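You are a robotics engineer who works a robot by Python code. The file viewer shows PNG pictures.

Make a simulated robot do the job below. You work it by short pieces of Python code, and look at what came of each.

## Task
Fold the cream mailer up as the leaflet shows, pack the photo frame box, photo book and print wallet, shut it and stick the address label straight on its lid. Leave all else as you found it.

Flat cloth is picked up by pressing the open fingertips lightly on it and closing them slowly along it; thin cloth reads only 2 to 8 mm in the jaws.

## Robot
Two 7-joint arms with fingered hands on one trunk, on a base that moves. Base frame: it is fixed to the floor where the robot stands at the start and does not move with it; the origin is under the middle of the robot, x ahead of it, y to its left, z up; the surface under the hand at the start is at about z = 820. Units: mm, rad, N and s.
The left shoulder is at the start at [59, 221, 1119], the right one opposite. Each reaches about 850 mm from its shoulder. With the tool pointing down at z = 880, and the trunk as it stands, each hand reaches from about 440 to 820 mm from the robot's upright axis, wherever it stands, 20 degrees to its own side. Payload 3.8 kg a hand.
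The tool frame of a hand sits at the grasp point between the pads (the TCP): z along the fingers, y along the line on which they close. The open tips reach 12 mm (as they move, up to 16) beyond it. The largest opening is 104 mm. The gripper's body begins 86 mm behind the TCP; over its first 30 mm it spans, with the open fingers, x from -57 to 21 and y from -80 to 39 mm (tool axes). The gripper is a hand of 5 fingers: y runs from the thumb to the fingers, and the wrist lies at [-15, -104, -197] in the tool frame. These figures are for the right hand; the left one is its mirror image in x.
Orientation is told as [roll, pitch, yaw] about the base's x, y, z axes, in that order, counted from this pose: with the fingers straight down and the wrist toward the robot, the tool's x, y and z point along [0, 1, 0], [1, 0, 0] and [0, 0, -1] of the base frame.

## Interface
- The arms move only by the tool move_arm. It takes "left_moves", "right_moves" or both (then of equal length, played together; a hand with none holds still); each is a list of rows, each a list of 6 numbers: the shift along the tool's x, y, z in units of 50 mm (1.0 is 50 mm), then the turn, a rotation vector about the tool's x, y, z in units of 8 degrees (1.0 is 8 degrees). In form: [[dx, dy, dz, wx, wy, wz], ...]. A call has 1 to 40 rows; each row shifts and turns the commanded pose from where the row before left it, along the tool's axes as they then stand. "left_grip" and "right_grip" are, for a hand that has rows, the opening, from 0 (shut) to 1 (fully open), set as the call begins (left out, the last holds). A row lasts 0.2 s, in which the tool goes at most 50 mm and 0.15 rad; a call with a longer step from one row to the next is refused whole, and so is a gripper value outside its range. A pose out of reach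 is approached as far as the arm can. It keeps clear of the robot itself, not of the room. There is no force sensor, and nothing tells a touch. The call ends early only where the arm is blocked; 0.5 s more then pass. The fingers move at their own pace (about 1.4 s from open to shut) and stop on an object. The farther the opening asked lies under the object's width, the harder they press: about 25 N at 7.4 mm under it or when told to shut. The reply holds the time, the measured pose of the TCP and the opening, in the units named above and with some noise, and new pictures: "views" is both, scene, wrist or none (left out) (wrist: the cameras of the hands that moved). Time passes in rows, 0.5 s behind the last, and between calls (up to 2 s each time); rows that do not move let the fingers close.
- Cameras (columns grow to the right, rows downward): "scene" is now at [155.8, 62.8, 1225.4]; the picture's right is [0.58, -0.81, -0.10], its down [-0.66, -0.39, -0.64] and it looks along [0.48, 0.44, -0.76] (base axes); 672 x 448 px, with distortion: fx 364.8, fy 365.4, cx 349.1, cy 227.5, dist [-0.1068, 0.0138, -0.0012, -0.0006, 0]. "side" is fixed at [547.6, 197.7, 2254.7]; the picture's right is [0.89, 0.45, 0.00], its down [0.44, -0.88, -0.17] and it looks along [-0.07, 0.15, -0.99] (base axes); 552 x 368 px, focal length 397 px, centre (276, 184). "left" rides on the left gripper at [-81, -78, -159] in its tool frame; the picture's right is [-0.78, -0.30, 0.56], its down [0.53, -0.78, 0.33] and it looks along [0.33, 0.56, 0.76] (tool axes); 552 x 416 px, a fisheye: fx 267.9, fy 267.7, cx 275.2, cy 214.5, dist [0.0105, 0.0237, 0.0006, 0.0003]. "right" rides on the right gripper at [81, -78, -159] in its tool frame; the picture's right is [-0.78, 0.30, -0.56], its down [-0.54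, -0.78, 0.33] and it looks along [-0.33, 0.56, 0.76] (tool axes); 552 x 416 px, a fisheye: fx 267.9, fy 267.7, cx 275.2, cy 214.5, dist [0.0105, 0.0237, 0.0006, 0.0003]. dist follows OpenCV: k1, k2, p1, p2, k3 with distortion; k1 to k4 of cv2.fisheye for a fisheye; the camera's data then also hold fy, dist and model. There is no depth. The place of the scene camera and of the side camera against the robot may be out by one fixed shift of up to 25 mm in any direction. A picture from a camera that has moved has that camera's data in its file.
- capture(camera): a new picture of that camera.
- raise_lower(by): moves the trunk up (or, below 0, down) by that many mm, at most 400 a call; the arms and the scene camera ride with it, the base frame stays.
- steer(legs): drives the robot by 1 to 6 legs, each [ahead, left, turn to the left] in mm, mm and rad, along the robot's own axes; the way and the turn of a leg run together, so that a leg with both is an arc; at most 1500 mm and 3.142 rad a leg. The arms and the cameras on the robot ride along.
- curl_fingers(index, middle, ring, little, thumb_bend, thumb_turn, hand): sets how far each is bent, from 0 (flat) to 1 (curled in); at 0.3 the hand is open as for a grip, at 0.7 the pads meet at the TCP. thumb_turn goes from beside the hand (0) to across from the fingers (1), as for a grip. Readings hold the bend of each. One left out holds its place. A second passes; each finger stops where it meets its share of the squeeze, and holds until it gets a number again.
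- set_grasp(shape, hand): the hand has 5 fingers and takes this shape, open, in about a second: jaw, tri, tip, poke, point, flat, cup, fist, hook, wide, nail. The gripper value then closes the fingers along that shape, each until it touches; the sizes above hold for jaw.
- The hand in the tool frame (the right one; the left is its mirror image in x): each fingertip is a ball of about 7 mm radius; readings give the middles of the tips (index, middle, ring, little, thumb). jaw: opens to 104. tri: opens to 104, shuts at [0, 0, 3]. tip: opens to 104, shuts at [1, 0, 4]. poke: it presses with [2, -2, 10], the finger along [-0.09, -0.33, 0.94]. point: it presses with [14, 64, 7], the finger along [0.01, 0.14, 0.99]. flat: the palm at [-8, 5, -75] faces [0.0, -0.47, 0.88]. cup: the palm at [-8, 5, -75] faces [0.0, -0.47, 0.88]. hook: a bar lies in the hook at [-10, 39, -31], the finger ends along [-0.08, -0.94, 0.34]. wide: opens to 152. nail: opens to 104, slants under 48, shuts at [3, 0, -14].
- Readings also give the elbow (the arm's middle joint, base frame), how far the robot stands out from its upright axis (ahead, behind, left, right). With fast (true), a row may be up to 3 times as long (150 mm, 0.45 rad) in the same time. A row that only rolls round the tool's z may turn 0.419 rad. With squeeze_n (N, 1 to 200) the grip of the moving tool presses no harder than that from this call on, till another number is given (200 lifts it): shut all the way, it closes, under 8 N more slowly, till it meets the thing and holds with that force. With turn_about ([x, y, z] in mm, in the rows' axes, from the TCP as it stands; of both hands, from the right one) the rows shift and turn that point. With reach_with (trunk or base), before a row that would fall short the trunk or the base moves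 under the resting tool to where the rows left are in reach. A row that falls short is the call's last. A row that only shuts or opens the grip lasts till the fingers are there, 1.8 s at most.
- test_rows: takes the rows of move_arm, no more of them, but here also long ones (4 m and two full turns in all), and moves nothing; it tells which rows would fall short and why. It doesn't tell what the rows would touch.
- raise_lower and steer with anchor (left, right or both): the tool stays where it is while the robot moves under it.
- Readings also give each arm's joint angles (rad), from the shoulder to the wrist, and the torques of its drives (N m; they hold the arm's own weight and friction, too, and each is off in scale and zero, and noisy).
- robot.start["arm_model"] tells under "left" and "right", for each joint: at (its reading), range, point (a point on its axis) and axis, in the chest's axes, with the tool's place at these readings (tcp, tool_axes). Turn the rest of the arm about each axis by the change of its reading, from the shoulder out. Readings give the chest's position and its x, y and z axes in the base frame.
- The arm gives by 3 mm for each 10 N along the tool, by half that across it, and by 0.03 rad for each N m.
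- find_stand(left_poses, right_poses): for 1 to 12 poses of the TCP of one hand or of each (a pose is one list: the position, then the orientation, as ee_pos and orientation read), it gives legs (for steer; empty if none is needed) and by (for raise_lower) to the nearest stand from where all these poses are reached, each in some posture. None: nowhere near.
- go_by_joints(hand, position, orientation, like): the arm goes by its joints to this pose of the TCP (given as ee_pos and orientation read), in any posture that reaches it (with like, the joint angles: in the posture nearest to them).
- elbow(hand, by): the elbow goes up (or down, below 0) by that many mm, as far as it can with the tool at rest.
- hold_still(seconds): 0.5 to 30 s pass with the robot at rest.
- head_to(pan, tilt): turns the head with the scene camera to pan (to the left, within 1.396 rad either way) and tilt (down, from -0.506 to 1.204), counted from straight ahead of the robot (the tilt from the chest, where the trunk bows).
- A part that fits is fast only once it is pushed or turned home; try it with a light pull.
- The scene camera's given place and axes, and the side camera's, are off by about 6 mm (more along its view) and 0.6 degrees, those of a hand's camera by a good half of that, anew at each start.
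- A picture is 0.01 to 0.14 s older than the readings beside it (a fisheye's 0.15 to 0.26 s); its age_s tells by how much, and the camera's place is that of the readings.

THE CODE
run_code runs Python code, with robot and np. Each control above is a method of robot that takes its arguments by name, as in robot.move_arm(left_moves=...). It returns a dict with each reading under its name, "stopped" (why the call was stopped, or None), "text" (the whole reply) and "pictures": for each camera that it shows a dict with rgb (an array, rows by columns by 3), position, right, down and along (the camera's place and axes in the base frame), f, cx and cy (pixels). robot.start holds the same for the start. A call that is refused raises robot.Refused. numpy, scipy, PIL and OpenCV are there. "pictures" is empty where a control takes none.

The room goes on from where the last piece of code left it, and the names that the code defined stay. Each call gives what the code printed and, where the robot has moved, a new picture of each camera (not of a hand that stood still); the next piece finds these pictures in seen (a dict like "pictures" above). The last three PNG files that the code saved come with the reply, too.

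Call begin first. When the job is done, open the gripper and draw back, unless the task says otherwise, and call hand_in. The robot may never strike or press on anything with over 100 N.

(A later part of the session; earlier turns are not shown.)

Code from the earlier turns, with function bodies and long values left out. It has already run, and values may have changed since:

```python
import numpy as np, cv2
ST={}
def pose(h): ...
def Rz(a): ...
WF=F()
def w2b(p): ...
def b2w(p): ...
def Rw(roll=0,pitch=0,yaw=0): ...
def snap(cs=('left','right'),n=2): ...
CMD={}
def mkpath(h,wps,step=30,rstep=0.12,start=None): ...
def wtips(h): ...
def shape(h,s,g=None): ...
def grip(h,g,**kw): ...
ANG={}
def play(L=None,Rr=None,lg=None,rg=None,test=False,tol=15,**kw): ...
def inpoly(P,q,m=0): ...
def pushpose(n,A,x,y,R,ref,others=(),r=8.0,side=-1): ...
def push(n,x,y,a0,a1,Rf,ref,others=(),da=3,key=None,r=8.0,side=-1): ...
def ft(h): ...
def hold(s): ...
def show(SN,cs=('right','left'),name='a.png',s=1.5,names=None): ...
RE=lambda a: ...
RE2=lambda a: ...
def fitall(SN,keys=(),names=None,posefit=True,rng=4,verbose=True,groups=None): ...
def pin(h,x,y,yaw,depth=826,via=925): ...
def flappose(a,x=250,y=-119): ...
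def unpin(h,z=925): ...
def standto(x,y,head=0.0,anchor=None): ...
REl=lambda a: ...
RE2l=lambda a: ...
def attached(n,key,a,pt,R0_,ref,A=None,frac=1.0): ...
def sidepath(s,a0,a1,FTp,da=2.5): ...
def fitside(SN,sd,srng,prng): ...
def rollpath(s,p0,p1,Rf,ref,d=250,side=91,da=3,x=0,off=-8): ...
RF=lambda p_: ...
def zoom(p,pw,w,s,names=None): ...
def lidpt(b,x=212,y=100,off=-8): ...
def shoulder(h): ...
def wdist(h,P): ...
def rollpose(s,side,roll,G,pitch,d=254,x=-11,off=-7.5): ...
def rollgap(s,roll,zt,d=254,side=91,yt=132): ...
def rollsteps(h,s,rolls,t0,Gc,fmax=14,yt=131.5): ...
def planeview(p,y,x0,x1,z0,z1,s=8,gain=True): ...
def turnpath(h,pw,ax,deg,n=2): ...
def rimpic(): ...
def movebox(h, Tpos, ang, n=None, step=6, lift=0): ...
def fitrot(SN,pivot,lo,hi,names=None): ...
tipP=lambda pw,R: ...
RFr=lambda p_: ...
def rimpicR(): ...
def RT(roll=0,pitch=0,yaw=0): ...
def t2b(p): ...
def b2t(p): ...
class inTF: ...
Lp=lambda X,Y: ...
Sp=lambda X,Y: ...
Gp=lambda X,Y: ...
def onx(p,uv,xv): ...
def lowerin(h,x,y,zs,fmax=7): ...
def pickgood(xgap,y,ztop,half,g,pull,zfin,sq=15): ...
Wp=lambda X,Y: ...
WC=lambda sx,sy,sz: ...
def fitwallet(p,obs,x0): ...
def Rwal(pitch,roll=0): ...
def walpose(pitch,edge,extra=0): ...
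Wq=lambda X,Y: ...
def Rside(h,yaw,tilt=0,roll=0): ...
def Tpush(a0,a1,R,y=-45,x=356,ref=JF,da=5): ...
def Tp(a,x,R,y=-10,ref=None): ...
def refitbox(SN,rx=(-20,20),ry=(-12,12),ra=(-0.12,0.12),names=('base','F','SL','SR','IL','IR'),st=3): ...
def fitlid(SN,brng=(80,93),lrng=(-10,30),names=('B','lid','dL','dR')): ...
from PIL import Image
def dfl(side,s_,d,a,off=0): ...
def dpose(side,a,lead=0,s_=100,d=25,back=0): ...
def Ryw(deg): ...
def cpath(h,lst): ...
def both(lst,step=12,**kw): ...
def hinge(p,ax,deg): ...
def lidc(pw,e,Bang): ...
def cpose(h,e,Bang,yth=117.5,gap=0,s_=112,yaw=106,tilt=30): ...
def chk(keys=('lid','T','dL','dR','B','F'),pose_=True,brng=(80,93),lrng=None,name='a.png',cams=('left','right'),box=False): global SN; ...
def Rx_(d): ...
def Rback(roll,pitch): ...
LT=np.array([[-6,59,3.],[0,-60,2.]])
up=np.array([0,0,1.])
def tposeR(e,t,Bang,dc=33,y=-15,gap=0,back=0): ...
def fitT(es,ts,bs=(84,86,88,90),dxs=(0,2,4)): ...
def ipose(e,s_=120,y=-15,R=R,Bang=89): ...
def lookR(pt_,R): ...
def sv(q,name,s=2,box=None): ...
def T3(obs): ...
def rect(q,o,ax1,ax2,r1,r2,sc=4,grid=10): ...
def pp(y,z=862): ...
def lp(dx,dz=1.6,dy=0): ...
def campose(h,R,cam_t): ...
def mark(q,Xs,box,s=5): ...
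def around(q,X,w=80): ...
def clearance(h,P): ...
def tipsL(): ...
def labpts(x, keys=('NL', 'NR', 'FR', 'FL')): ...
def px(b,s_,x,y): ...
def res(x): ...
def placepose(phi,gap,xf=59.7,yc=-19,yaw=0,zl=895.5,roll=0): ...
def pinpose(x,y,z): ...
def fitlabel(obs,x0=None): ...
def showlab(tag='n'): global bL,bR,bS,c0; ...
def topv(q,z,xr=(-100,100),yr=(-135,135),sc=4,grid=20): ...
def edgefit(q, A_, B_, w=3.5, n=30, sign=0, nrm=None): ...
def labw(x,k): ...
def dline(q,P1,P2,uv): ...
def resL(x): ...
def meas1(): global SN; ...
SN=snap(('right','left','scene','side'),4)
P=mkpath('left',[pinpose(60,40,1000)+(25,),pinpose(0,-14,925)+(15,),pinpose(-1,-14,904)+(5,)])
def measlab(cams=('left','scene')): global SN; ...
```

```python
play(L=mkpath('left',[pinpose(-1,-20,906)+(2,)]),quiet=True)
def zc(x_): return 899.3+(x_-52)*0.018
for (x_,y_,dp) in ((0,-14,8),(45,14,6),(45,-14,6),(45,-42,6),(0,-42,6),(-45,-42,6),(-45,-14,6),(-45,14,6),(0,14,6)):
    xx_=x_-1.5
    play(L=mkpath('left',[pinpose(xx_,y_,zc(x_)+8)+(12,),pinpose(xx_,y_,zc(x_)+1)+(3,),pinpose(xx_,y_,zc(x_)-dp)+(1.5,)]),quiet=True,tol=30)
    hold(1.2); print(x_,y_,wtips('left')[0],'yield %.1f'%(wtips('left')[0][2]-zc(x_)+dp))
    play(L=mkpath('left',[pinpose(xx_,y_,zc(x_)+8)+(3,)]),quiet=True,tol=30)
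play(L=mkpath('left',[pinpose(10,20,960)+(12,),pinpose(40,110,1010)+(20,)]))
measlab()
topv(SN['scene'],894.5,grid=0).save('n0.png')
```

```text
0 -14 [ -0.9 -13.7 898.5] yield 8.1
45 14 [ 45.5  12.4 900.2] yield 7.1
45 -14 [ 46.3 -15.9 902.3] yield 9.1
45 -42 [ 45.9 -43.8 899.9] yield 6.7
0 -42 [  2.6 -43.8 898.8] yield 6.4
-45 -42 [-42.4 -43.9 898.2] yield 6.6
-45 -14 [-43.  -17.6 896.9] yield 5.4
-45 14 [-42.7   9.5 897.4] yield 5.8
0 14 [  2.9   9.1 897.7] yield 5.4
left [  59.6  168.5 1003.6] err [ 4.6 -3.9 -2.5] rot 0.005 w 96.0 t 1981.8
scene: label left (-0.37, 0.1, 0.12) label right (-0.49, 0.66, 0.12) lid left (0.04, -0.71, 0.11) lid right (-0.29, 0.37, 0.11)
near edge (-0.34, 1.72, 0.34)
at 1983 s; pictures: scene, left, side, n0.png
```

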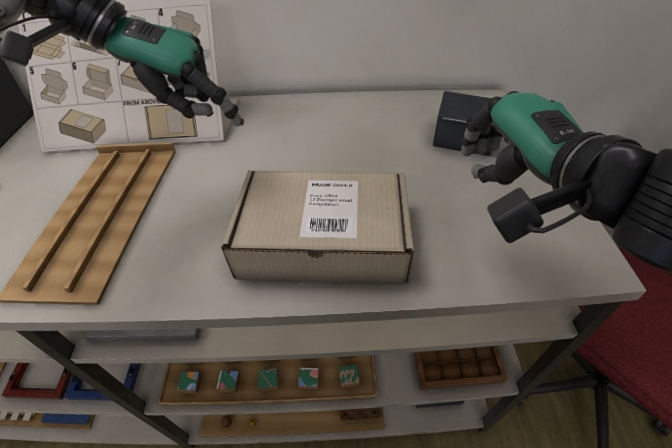

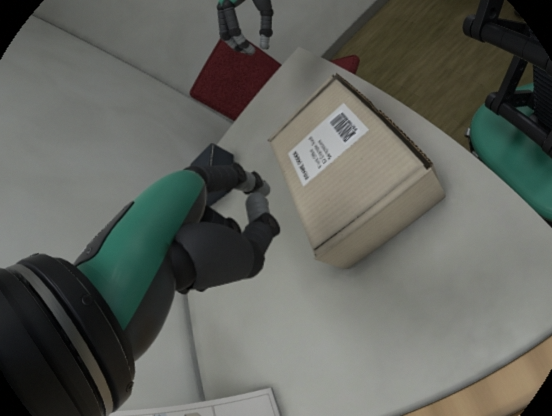

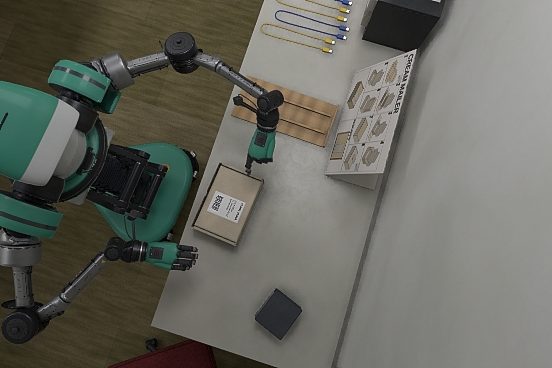

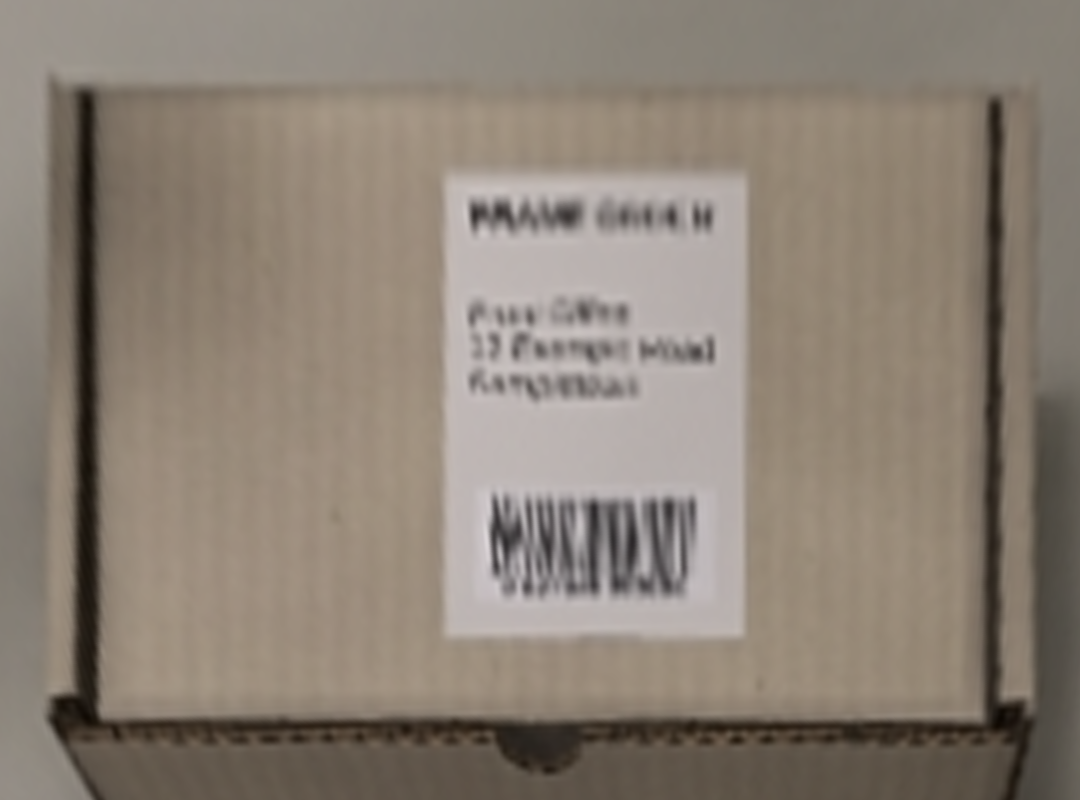

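```python
S3={k:SN[k] for k in('scene','left')}
fitall(S3,['F'],names=['F','lid','SL','SR'],posefit=True,rng=2)
ex=Rz(WF.a)@np.array([1.,0,0])
shape('left','jaw',1.0)
R=Rz(np.radians(2.5))@Rback(-4,-9); p=w2b([87.5,-55,879])-R@LT[0]
PL=mkpath('left',[(p+100*up+8*ex,Rz(np.radians(2.5))@Rback(-8,-14),25),(p+9*ex+25*up,R,15),(p+5*ex,R,6),(p,R,2)])
Rf=Rw(0,-65,10); IT=np.array([-3,4,4.])
def fp(x_,z=874): return (w2b([x_,-5,z])-Rf@IT,Rf)
PR=mkpath('right',[(w2b([-110,-100,980]),Rw(0,-55,15),25),fp(-112,930)+(20,),fp(-104)+(10,)])
print(clearance('left',PL),clearance('right',PR),play(L=PL,test=True),play(Rr=PR+[fp(-95),fp(-86)],test=True))
assert clearance('left',PL)[0]>20 and clearance('right',PR)[0]>20
play(L=PL,lg=1.0); play(Rr=PR,rg=0.0); hold(1)
print(wtips('left')[[0,4]],wtips('right'))
```

```text
fit 1.49->1.55 d [ 0.  -1.2] -0.004 {'F': 84.9} T [-58.7  -4.1] -0.087
right hand would fall short: row 2, 3, 4, 5 (row 2: joint 4 at its end (1 is at the shoulder); short by 25.0 mm and 0.07 rad; another posture of the arm reaches the last pose; with reach_with the robot looks for a place from which the rows are in reach)
right fingertips at the last pose, as now bent (base frame): [[243.0, 259.0, 884.0], [247.0, 243.0, 884.0], [248.0, 225.0, 886.0], [242.0, 209.0, 893.0], [233.0, 250.0, 860.0]]
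(40.5, 'palm box') (66.8, 'palm table') True False
left [ 95.5   0.  876.1] err [ 4.5 -4.3 -2.7] rot 0.005 w 94.7 t 1989.9
right hand would fall short: row 2, 3, 4, 5 (row 2: joint 4 at its end (1 is at the shoulder); short by 25.0 mm and 0.07 rad; another posture of the arm reaches the last pose; with reach_with the robot looks for a place from which the rows are in reach)
right fingertips at the last pose, as now bent (base frame): [[225.0, 258.0, 884.0], [230.0, 241.0, 884.0], [230.0, 224.0, 886.0], [224.0, 208.0, 893.0], [215.0, 249.0, 860.0]]
Traceback (most recent call last):
  File "code242", line 12, in <module>
    play(L=PL,lg=1.0); play(Rr=PR,rg=0.0); hold(1)
                       ~~~~^^^^^^^^^^^^^^
RuntimeError: not in reach; nothing moved
at 1990 s; pictures: scene, left, side
```

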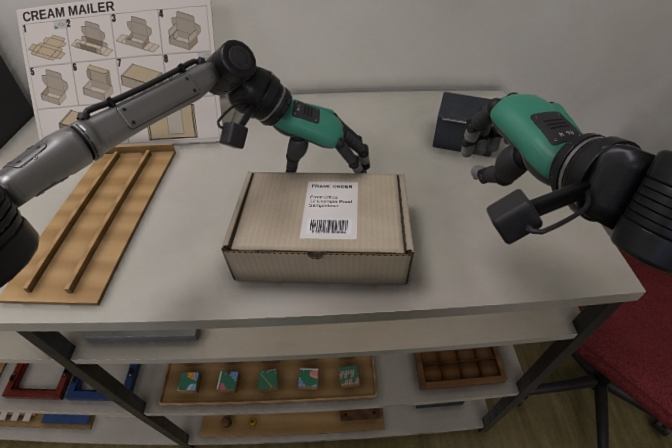

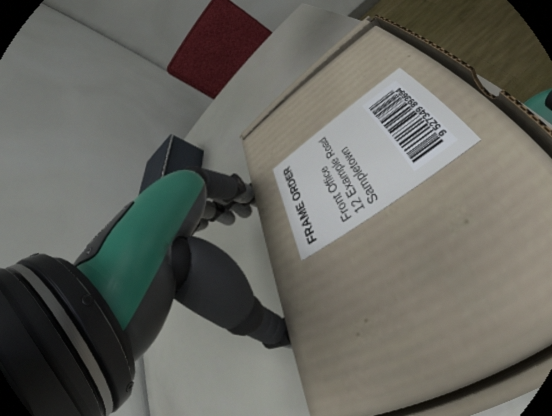

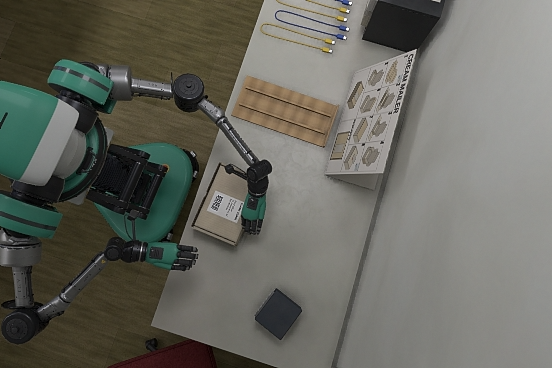

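```python
PR=mkpath('right',[(w2b([-30,-185,940]),Rw(0,-55,10),20),(w2b([-112,-165,885]),Rf,20),fp(-114)+(20,),fp(-104)+(6,)])
ok=play(Rr=PR+[fp(-95),fp(-86)],test=True); print(ok,clearance('right',PR))
dm=min(np.linalg.norm(np.maximum(np.abs(b2w(p+R@np.array(t_,float))-[0,0,858])-[86,125,38],0)) for p,R in PR[:-2] for t_ in((6,7,4),(0,-10,3),(0,-30,-47),(6,35,-28))); print('finger clearance',dm)
if ok and clearance('right',PR)[0]>20 and dm>12:
    play(Rr=PR,rg=0.0); hold(1); print(wtips('left')[[0,4]],wtips('right'))
```

```text
True (66.8, 'palm table')
finger clearance 22.281880525772237
right [-107.    -3.1  873.8] err [ 2.8 -0.2  1.7] rot 0.006 w 0.0 t 1996.7
[[ 91.2 -58.1 876.6]
 [ 93.   59.2 871.1]] [[-102.9    3.5  876.7]
 [-100.6  -14.2  874.8]
 [-100.5  -31.1  877.7]
 [-107.8  -47.   885. ]
 [-106.2   -4.2  871.1]]
at 1998 s; pictures: scene, right, left, side
```

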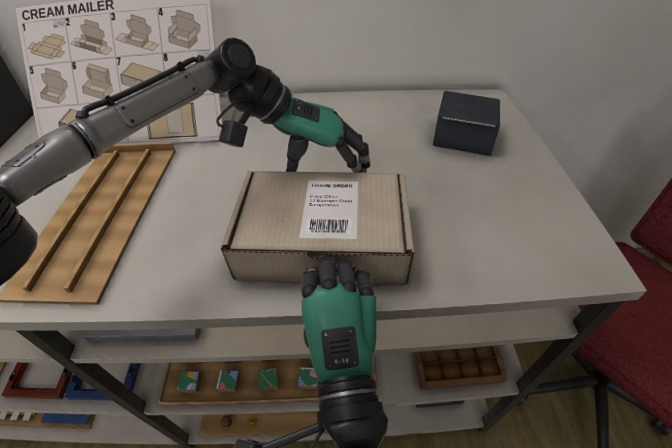

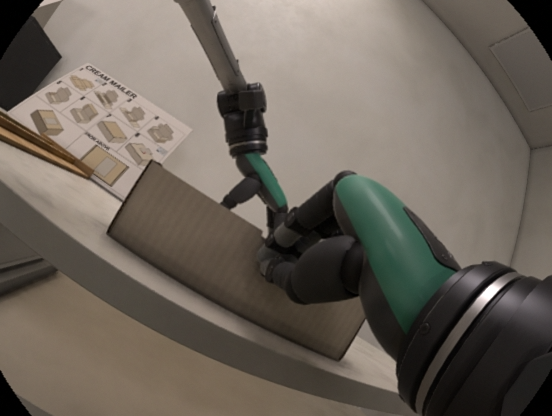

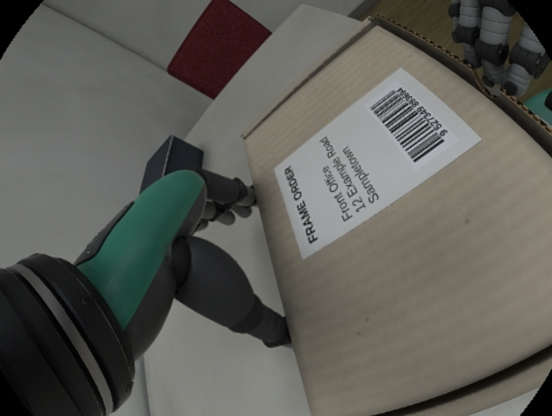

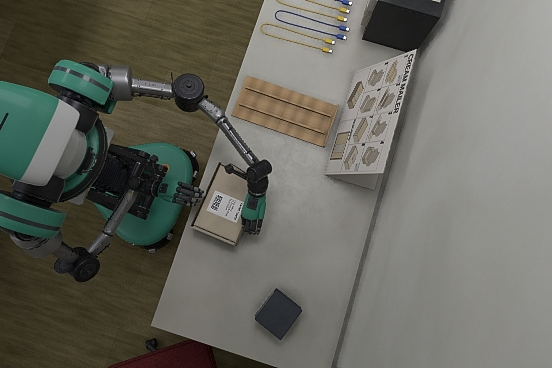

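```python
SNa=snap(('left','scene'),3)
play(Rr=mkpath('right',[fp(-96)+(2,),fp(-87)+(1,)]),tol=25); hold(1)
SNb=snap(('left','scene'),3); print(wtips('right')[1],wtips('left')[[0,4]],pose('right')[0]-CMD['right'][0])
hold(10)
play(Rr=mkpath('right',[fp(-97)+(1,),fp(-112)+(5,)]),tol=25); hold(1)
SNc=snap(('left','scene'),3)
ims=[topv(S_['left'],894,(-100,-40),(-70,135),4,10) for S_ in(SNa,SNb,SNc)]
Image.fromarray(np.vstack([np.array(i) for i in ims])).save('n0.png')
```

```text
right [-92.6  -2.  875. ] err [0.1 1.  2.9] rot 0.007 w 0.0 t 2001.5
[-86.7 -11.7 875.7] [[ 91.6 -57.5 876.8]
 [ 93.3  54.5 870.4]] [0.3 1.2 2.9]
right [-113.9   -2.4  873.6] err [3.8 0.6 1.5] rot 0.007 w 0.0 t 2016.4
at 2018 s; pictures: scene, right, side, n0.png
```

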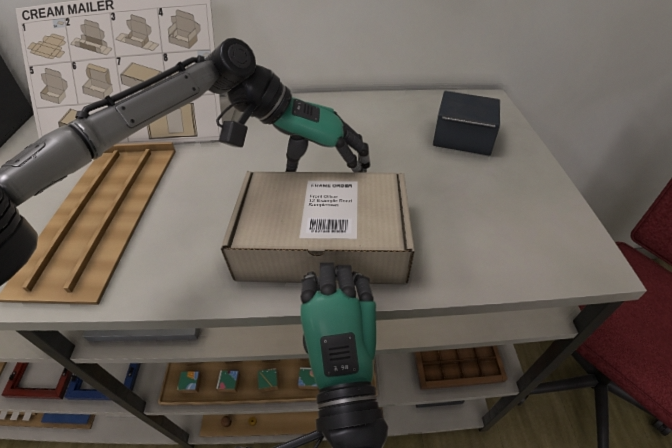

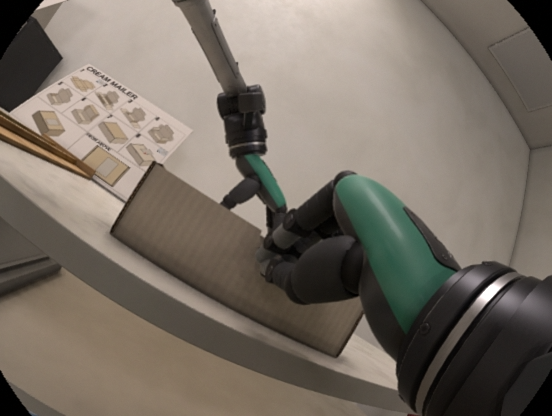

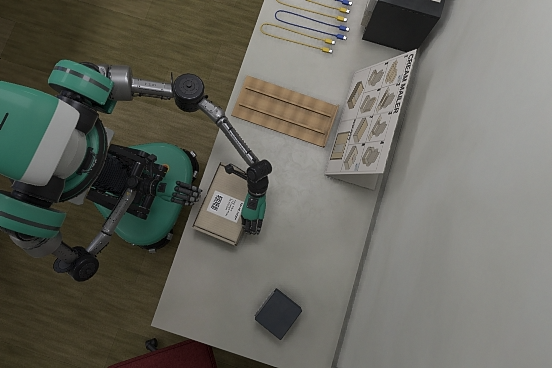

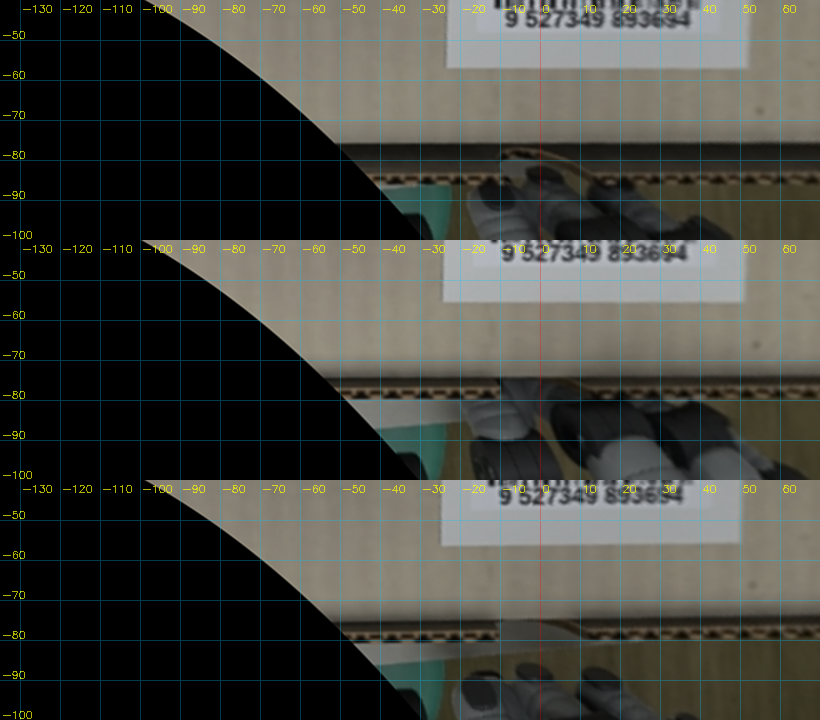

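```python
PR=mkpath('right',[(w2b([-118,-165,885]),Rf,20),(w2b([-30,-215,945]),Rw(0,-55,10),20),(w2b([-10,-260,1010]),Rw(0,-35,15),20)])
p,R=CMD['left']
PL=mkpath('left',[(p+6*ex+4*up,R,3),(p+9*ex+30*up,R,10),(p+100*up+8*ex,Rz(np.radians(2.5))@Rback(-8,-14),20),(w2b([30,230,1050]),Rback(-30,-12),25)])
print(clearance('right',PR),clearance('left',PL))
play(L=PL); play(Rr=PR)
grip('right',1.0,squeeze_n=200); grip('left',1.0)
hold(30)
SN=snap(('right','left','scene','side'),4)
S3={k:SN[k] for k in('scene','left','right')}
ANG['F']=89
fitall(S3,['F','B','lid','SL','SR'],names=['F','lid','SL','SR'],posefit=True,rng=3)
measlab()
topv(SN['scene'],894.5,grid=0).save('n0.png'); sv(SN['right'],'n1.png',4,(0,60,280,380))
```

```text
(74.8, 'palm table') (42.0, 'palm box')
left [  35.9  227.7 1045.8] err [ 5.9 -2.3 -4.2] rot 0.009 w 98.0 t 2022.5
right [  -9. -260. 1012.] err [ 1. -0.  2.] rot 0.007 w 0.0 t 2026.8
fit 1.90->1.99 d [-1.5 -0.8] 0.003 {'F': 89.8, 'B': 89.5, 'lid': 92.0, 'SL': 88.0, 'SR': 90.2} T [-60.3  -4.7] -0.084
scene: label left (0.27, 2.3, 0.12) label right (0.17, 2.97, 0.09) lid left (0.65, 1.57, 0.1) lid right (0.25, 2.6, 0.1)
near edge (0.37, 1.23, 0.37)
at 2060 s; pictures: scene, right, left, side, n0.png, n1.png
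```

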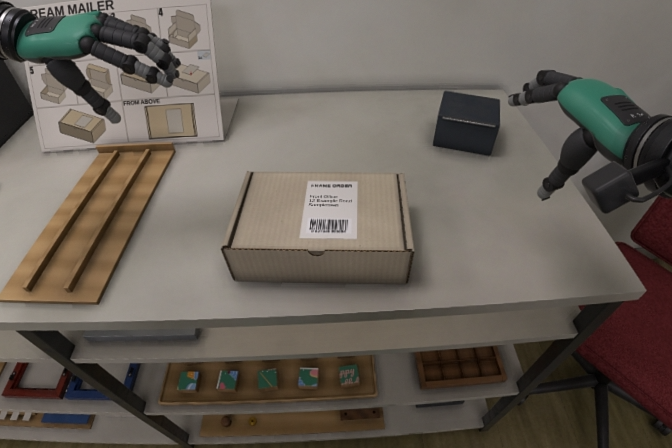

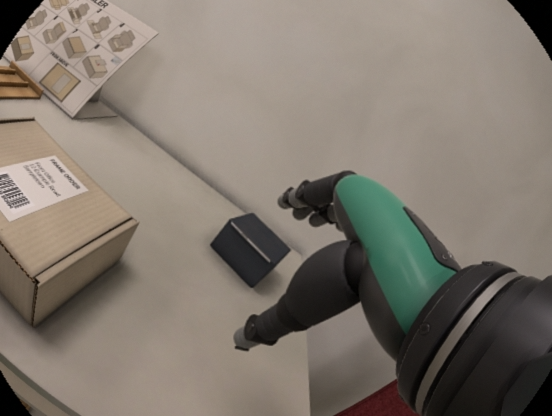

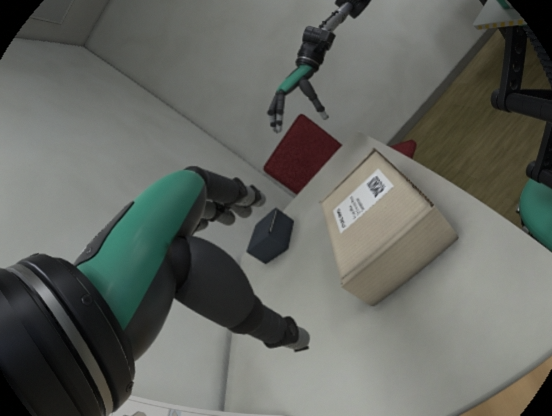

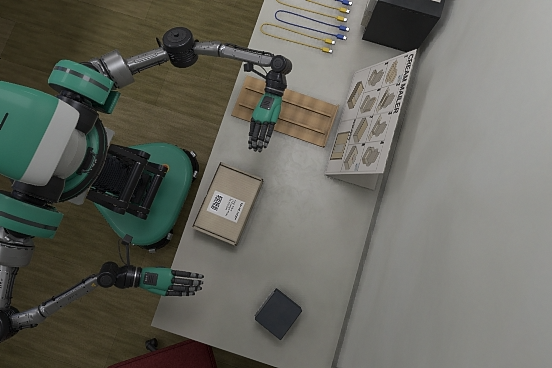

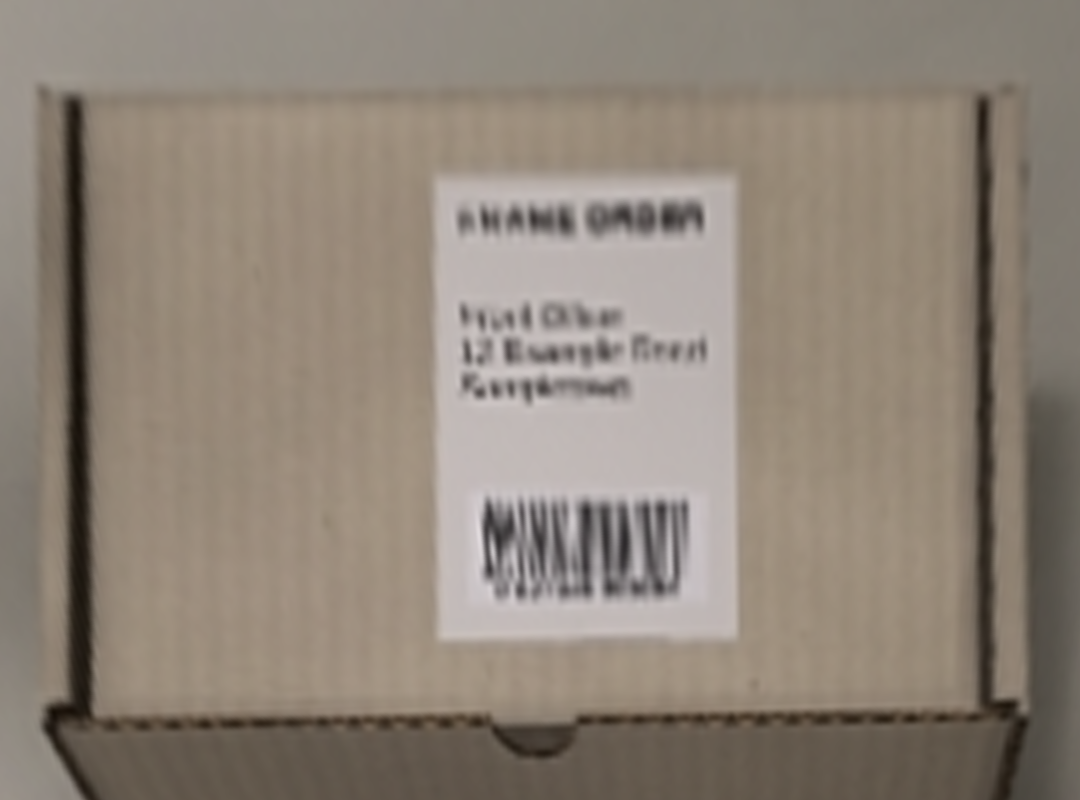

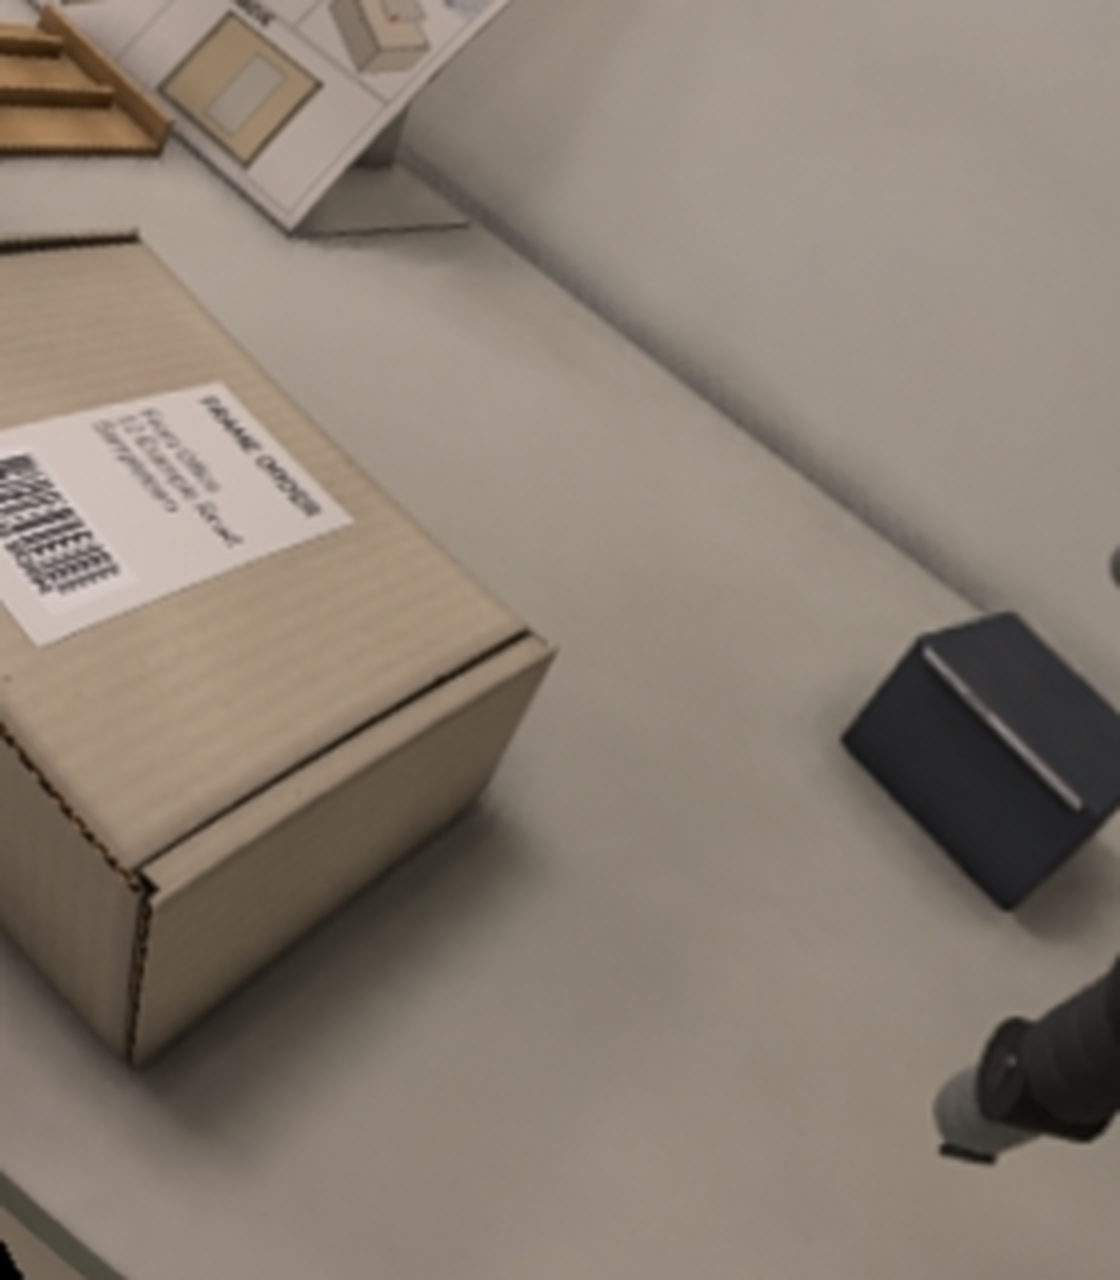

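```python
a=np.clip(robot.start['pictures']['side']['rgb'],0,255).astype('uint8'); b=np.clip(SN['side']['rgb'],0,255).astype('uint8')
Image.fromarray(np.hstack([a[:,100:460],b[:,100:460]])).resize((1800,920),Image.LANCZOS).save('n0.png')
print(wtips('left').round(0),wtips('right').round(0),ST['left_width'],ST['right_width'])
```

```text
[[  27.  175. 1071.]
 [  43.  175. 1074.]
 [  58.  176. 1080.]
 [  70.  188. 1099.]
 [  45.  279. 1016.]] [[  39. -241. 1043.]
 [  44. -257. 1043.]
 [  47. -274. 1046.]
 [  37. -291. 1062.]
 [ -54. -271.  975.]] 98.0 98.9
at 2060 s; pictures: n0.png
```

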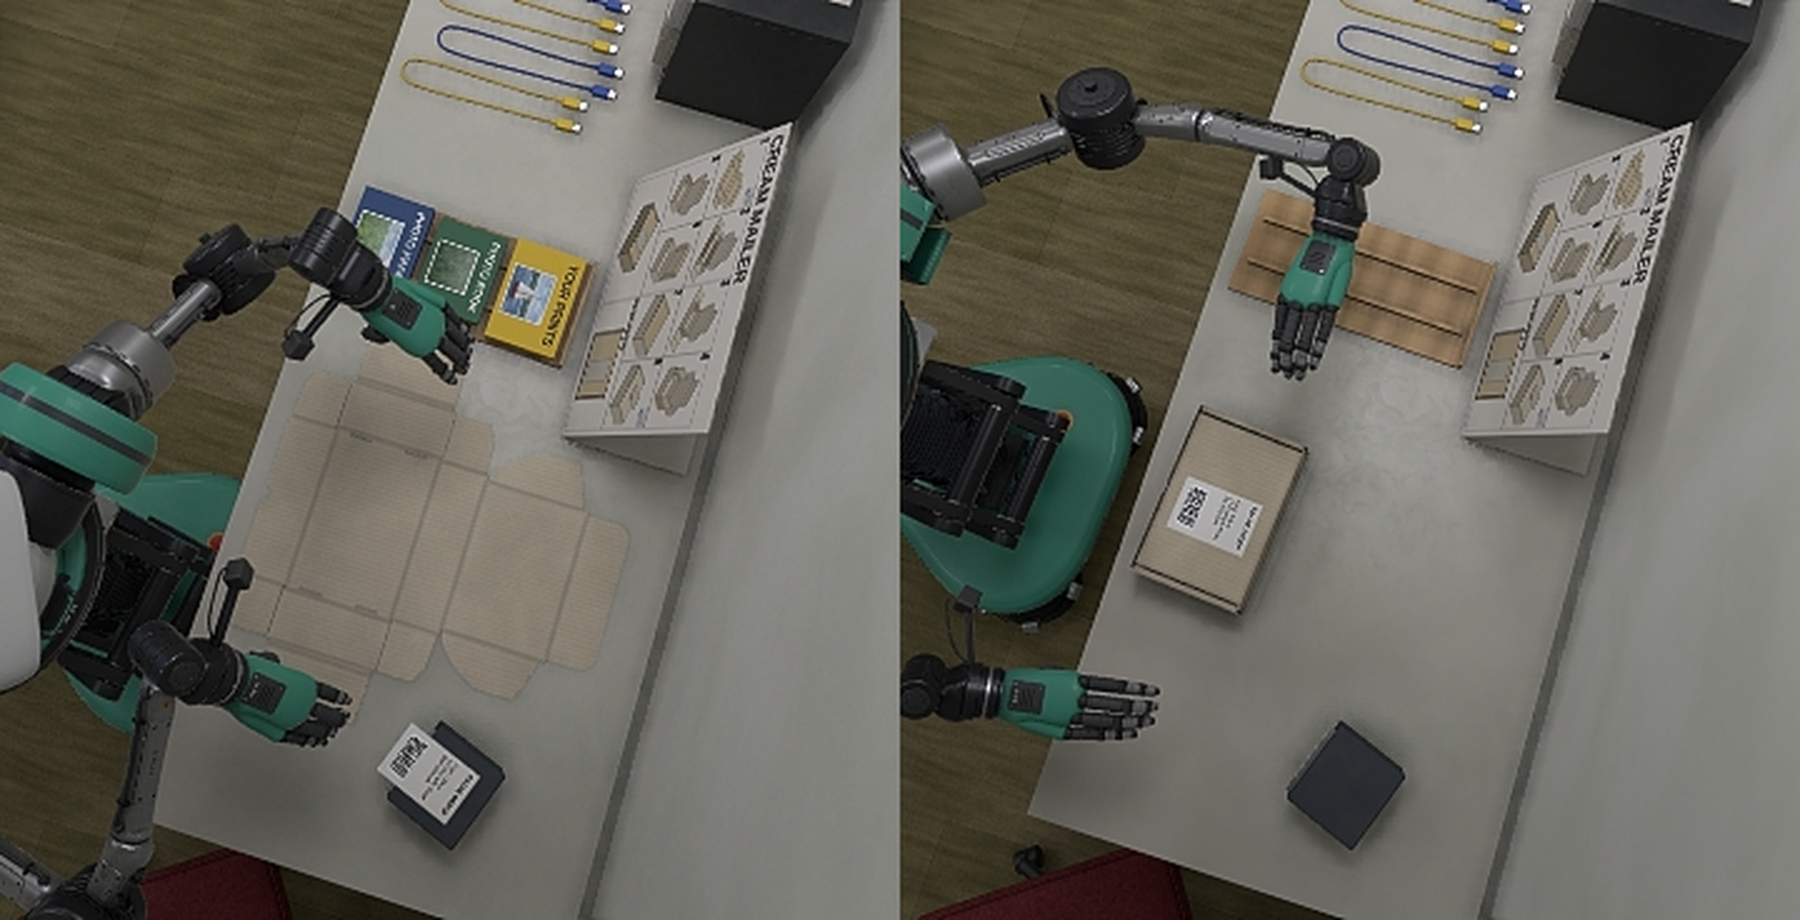

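Request:
hand_in()

```text
Handed in.
```

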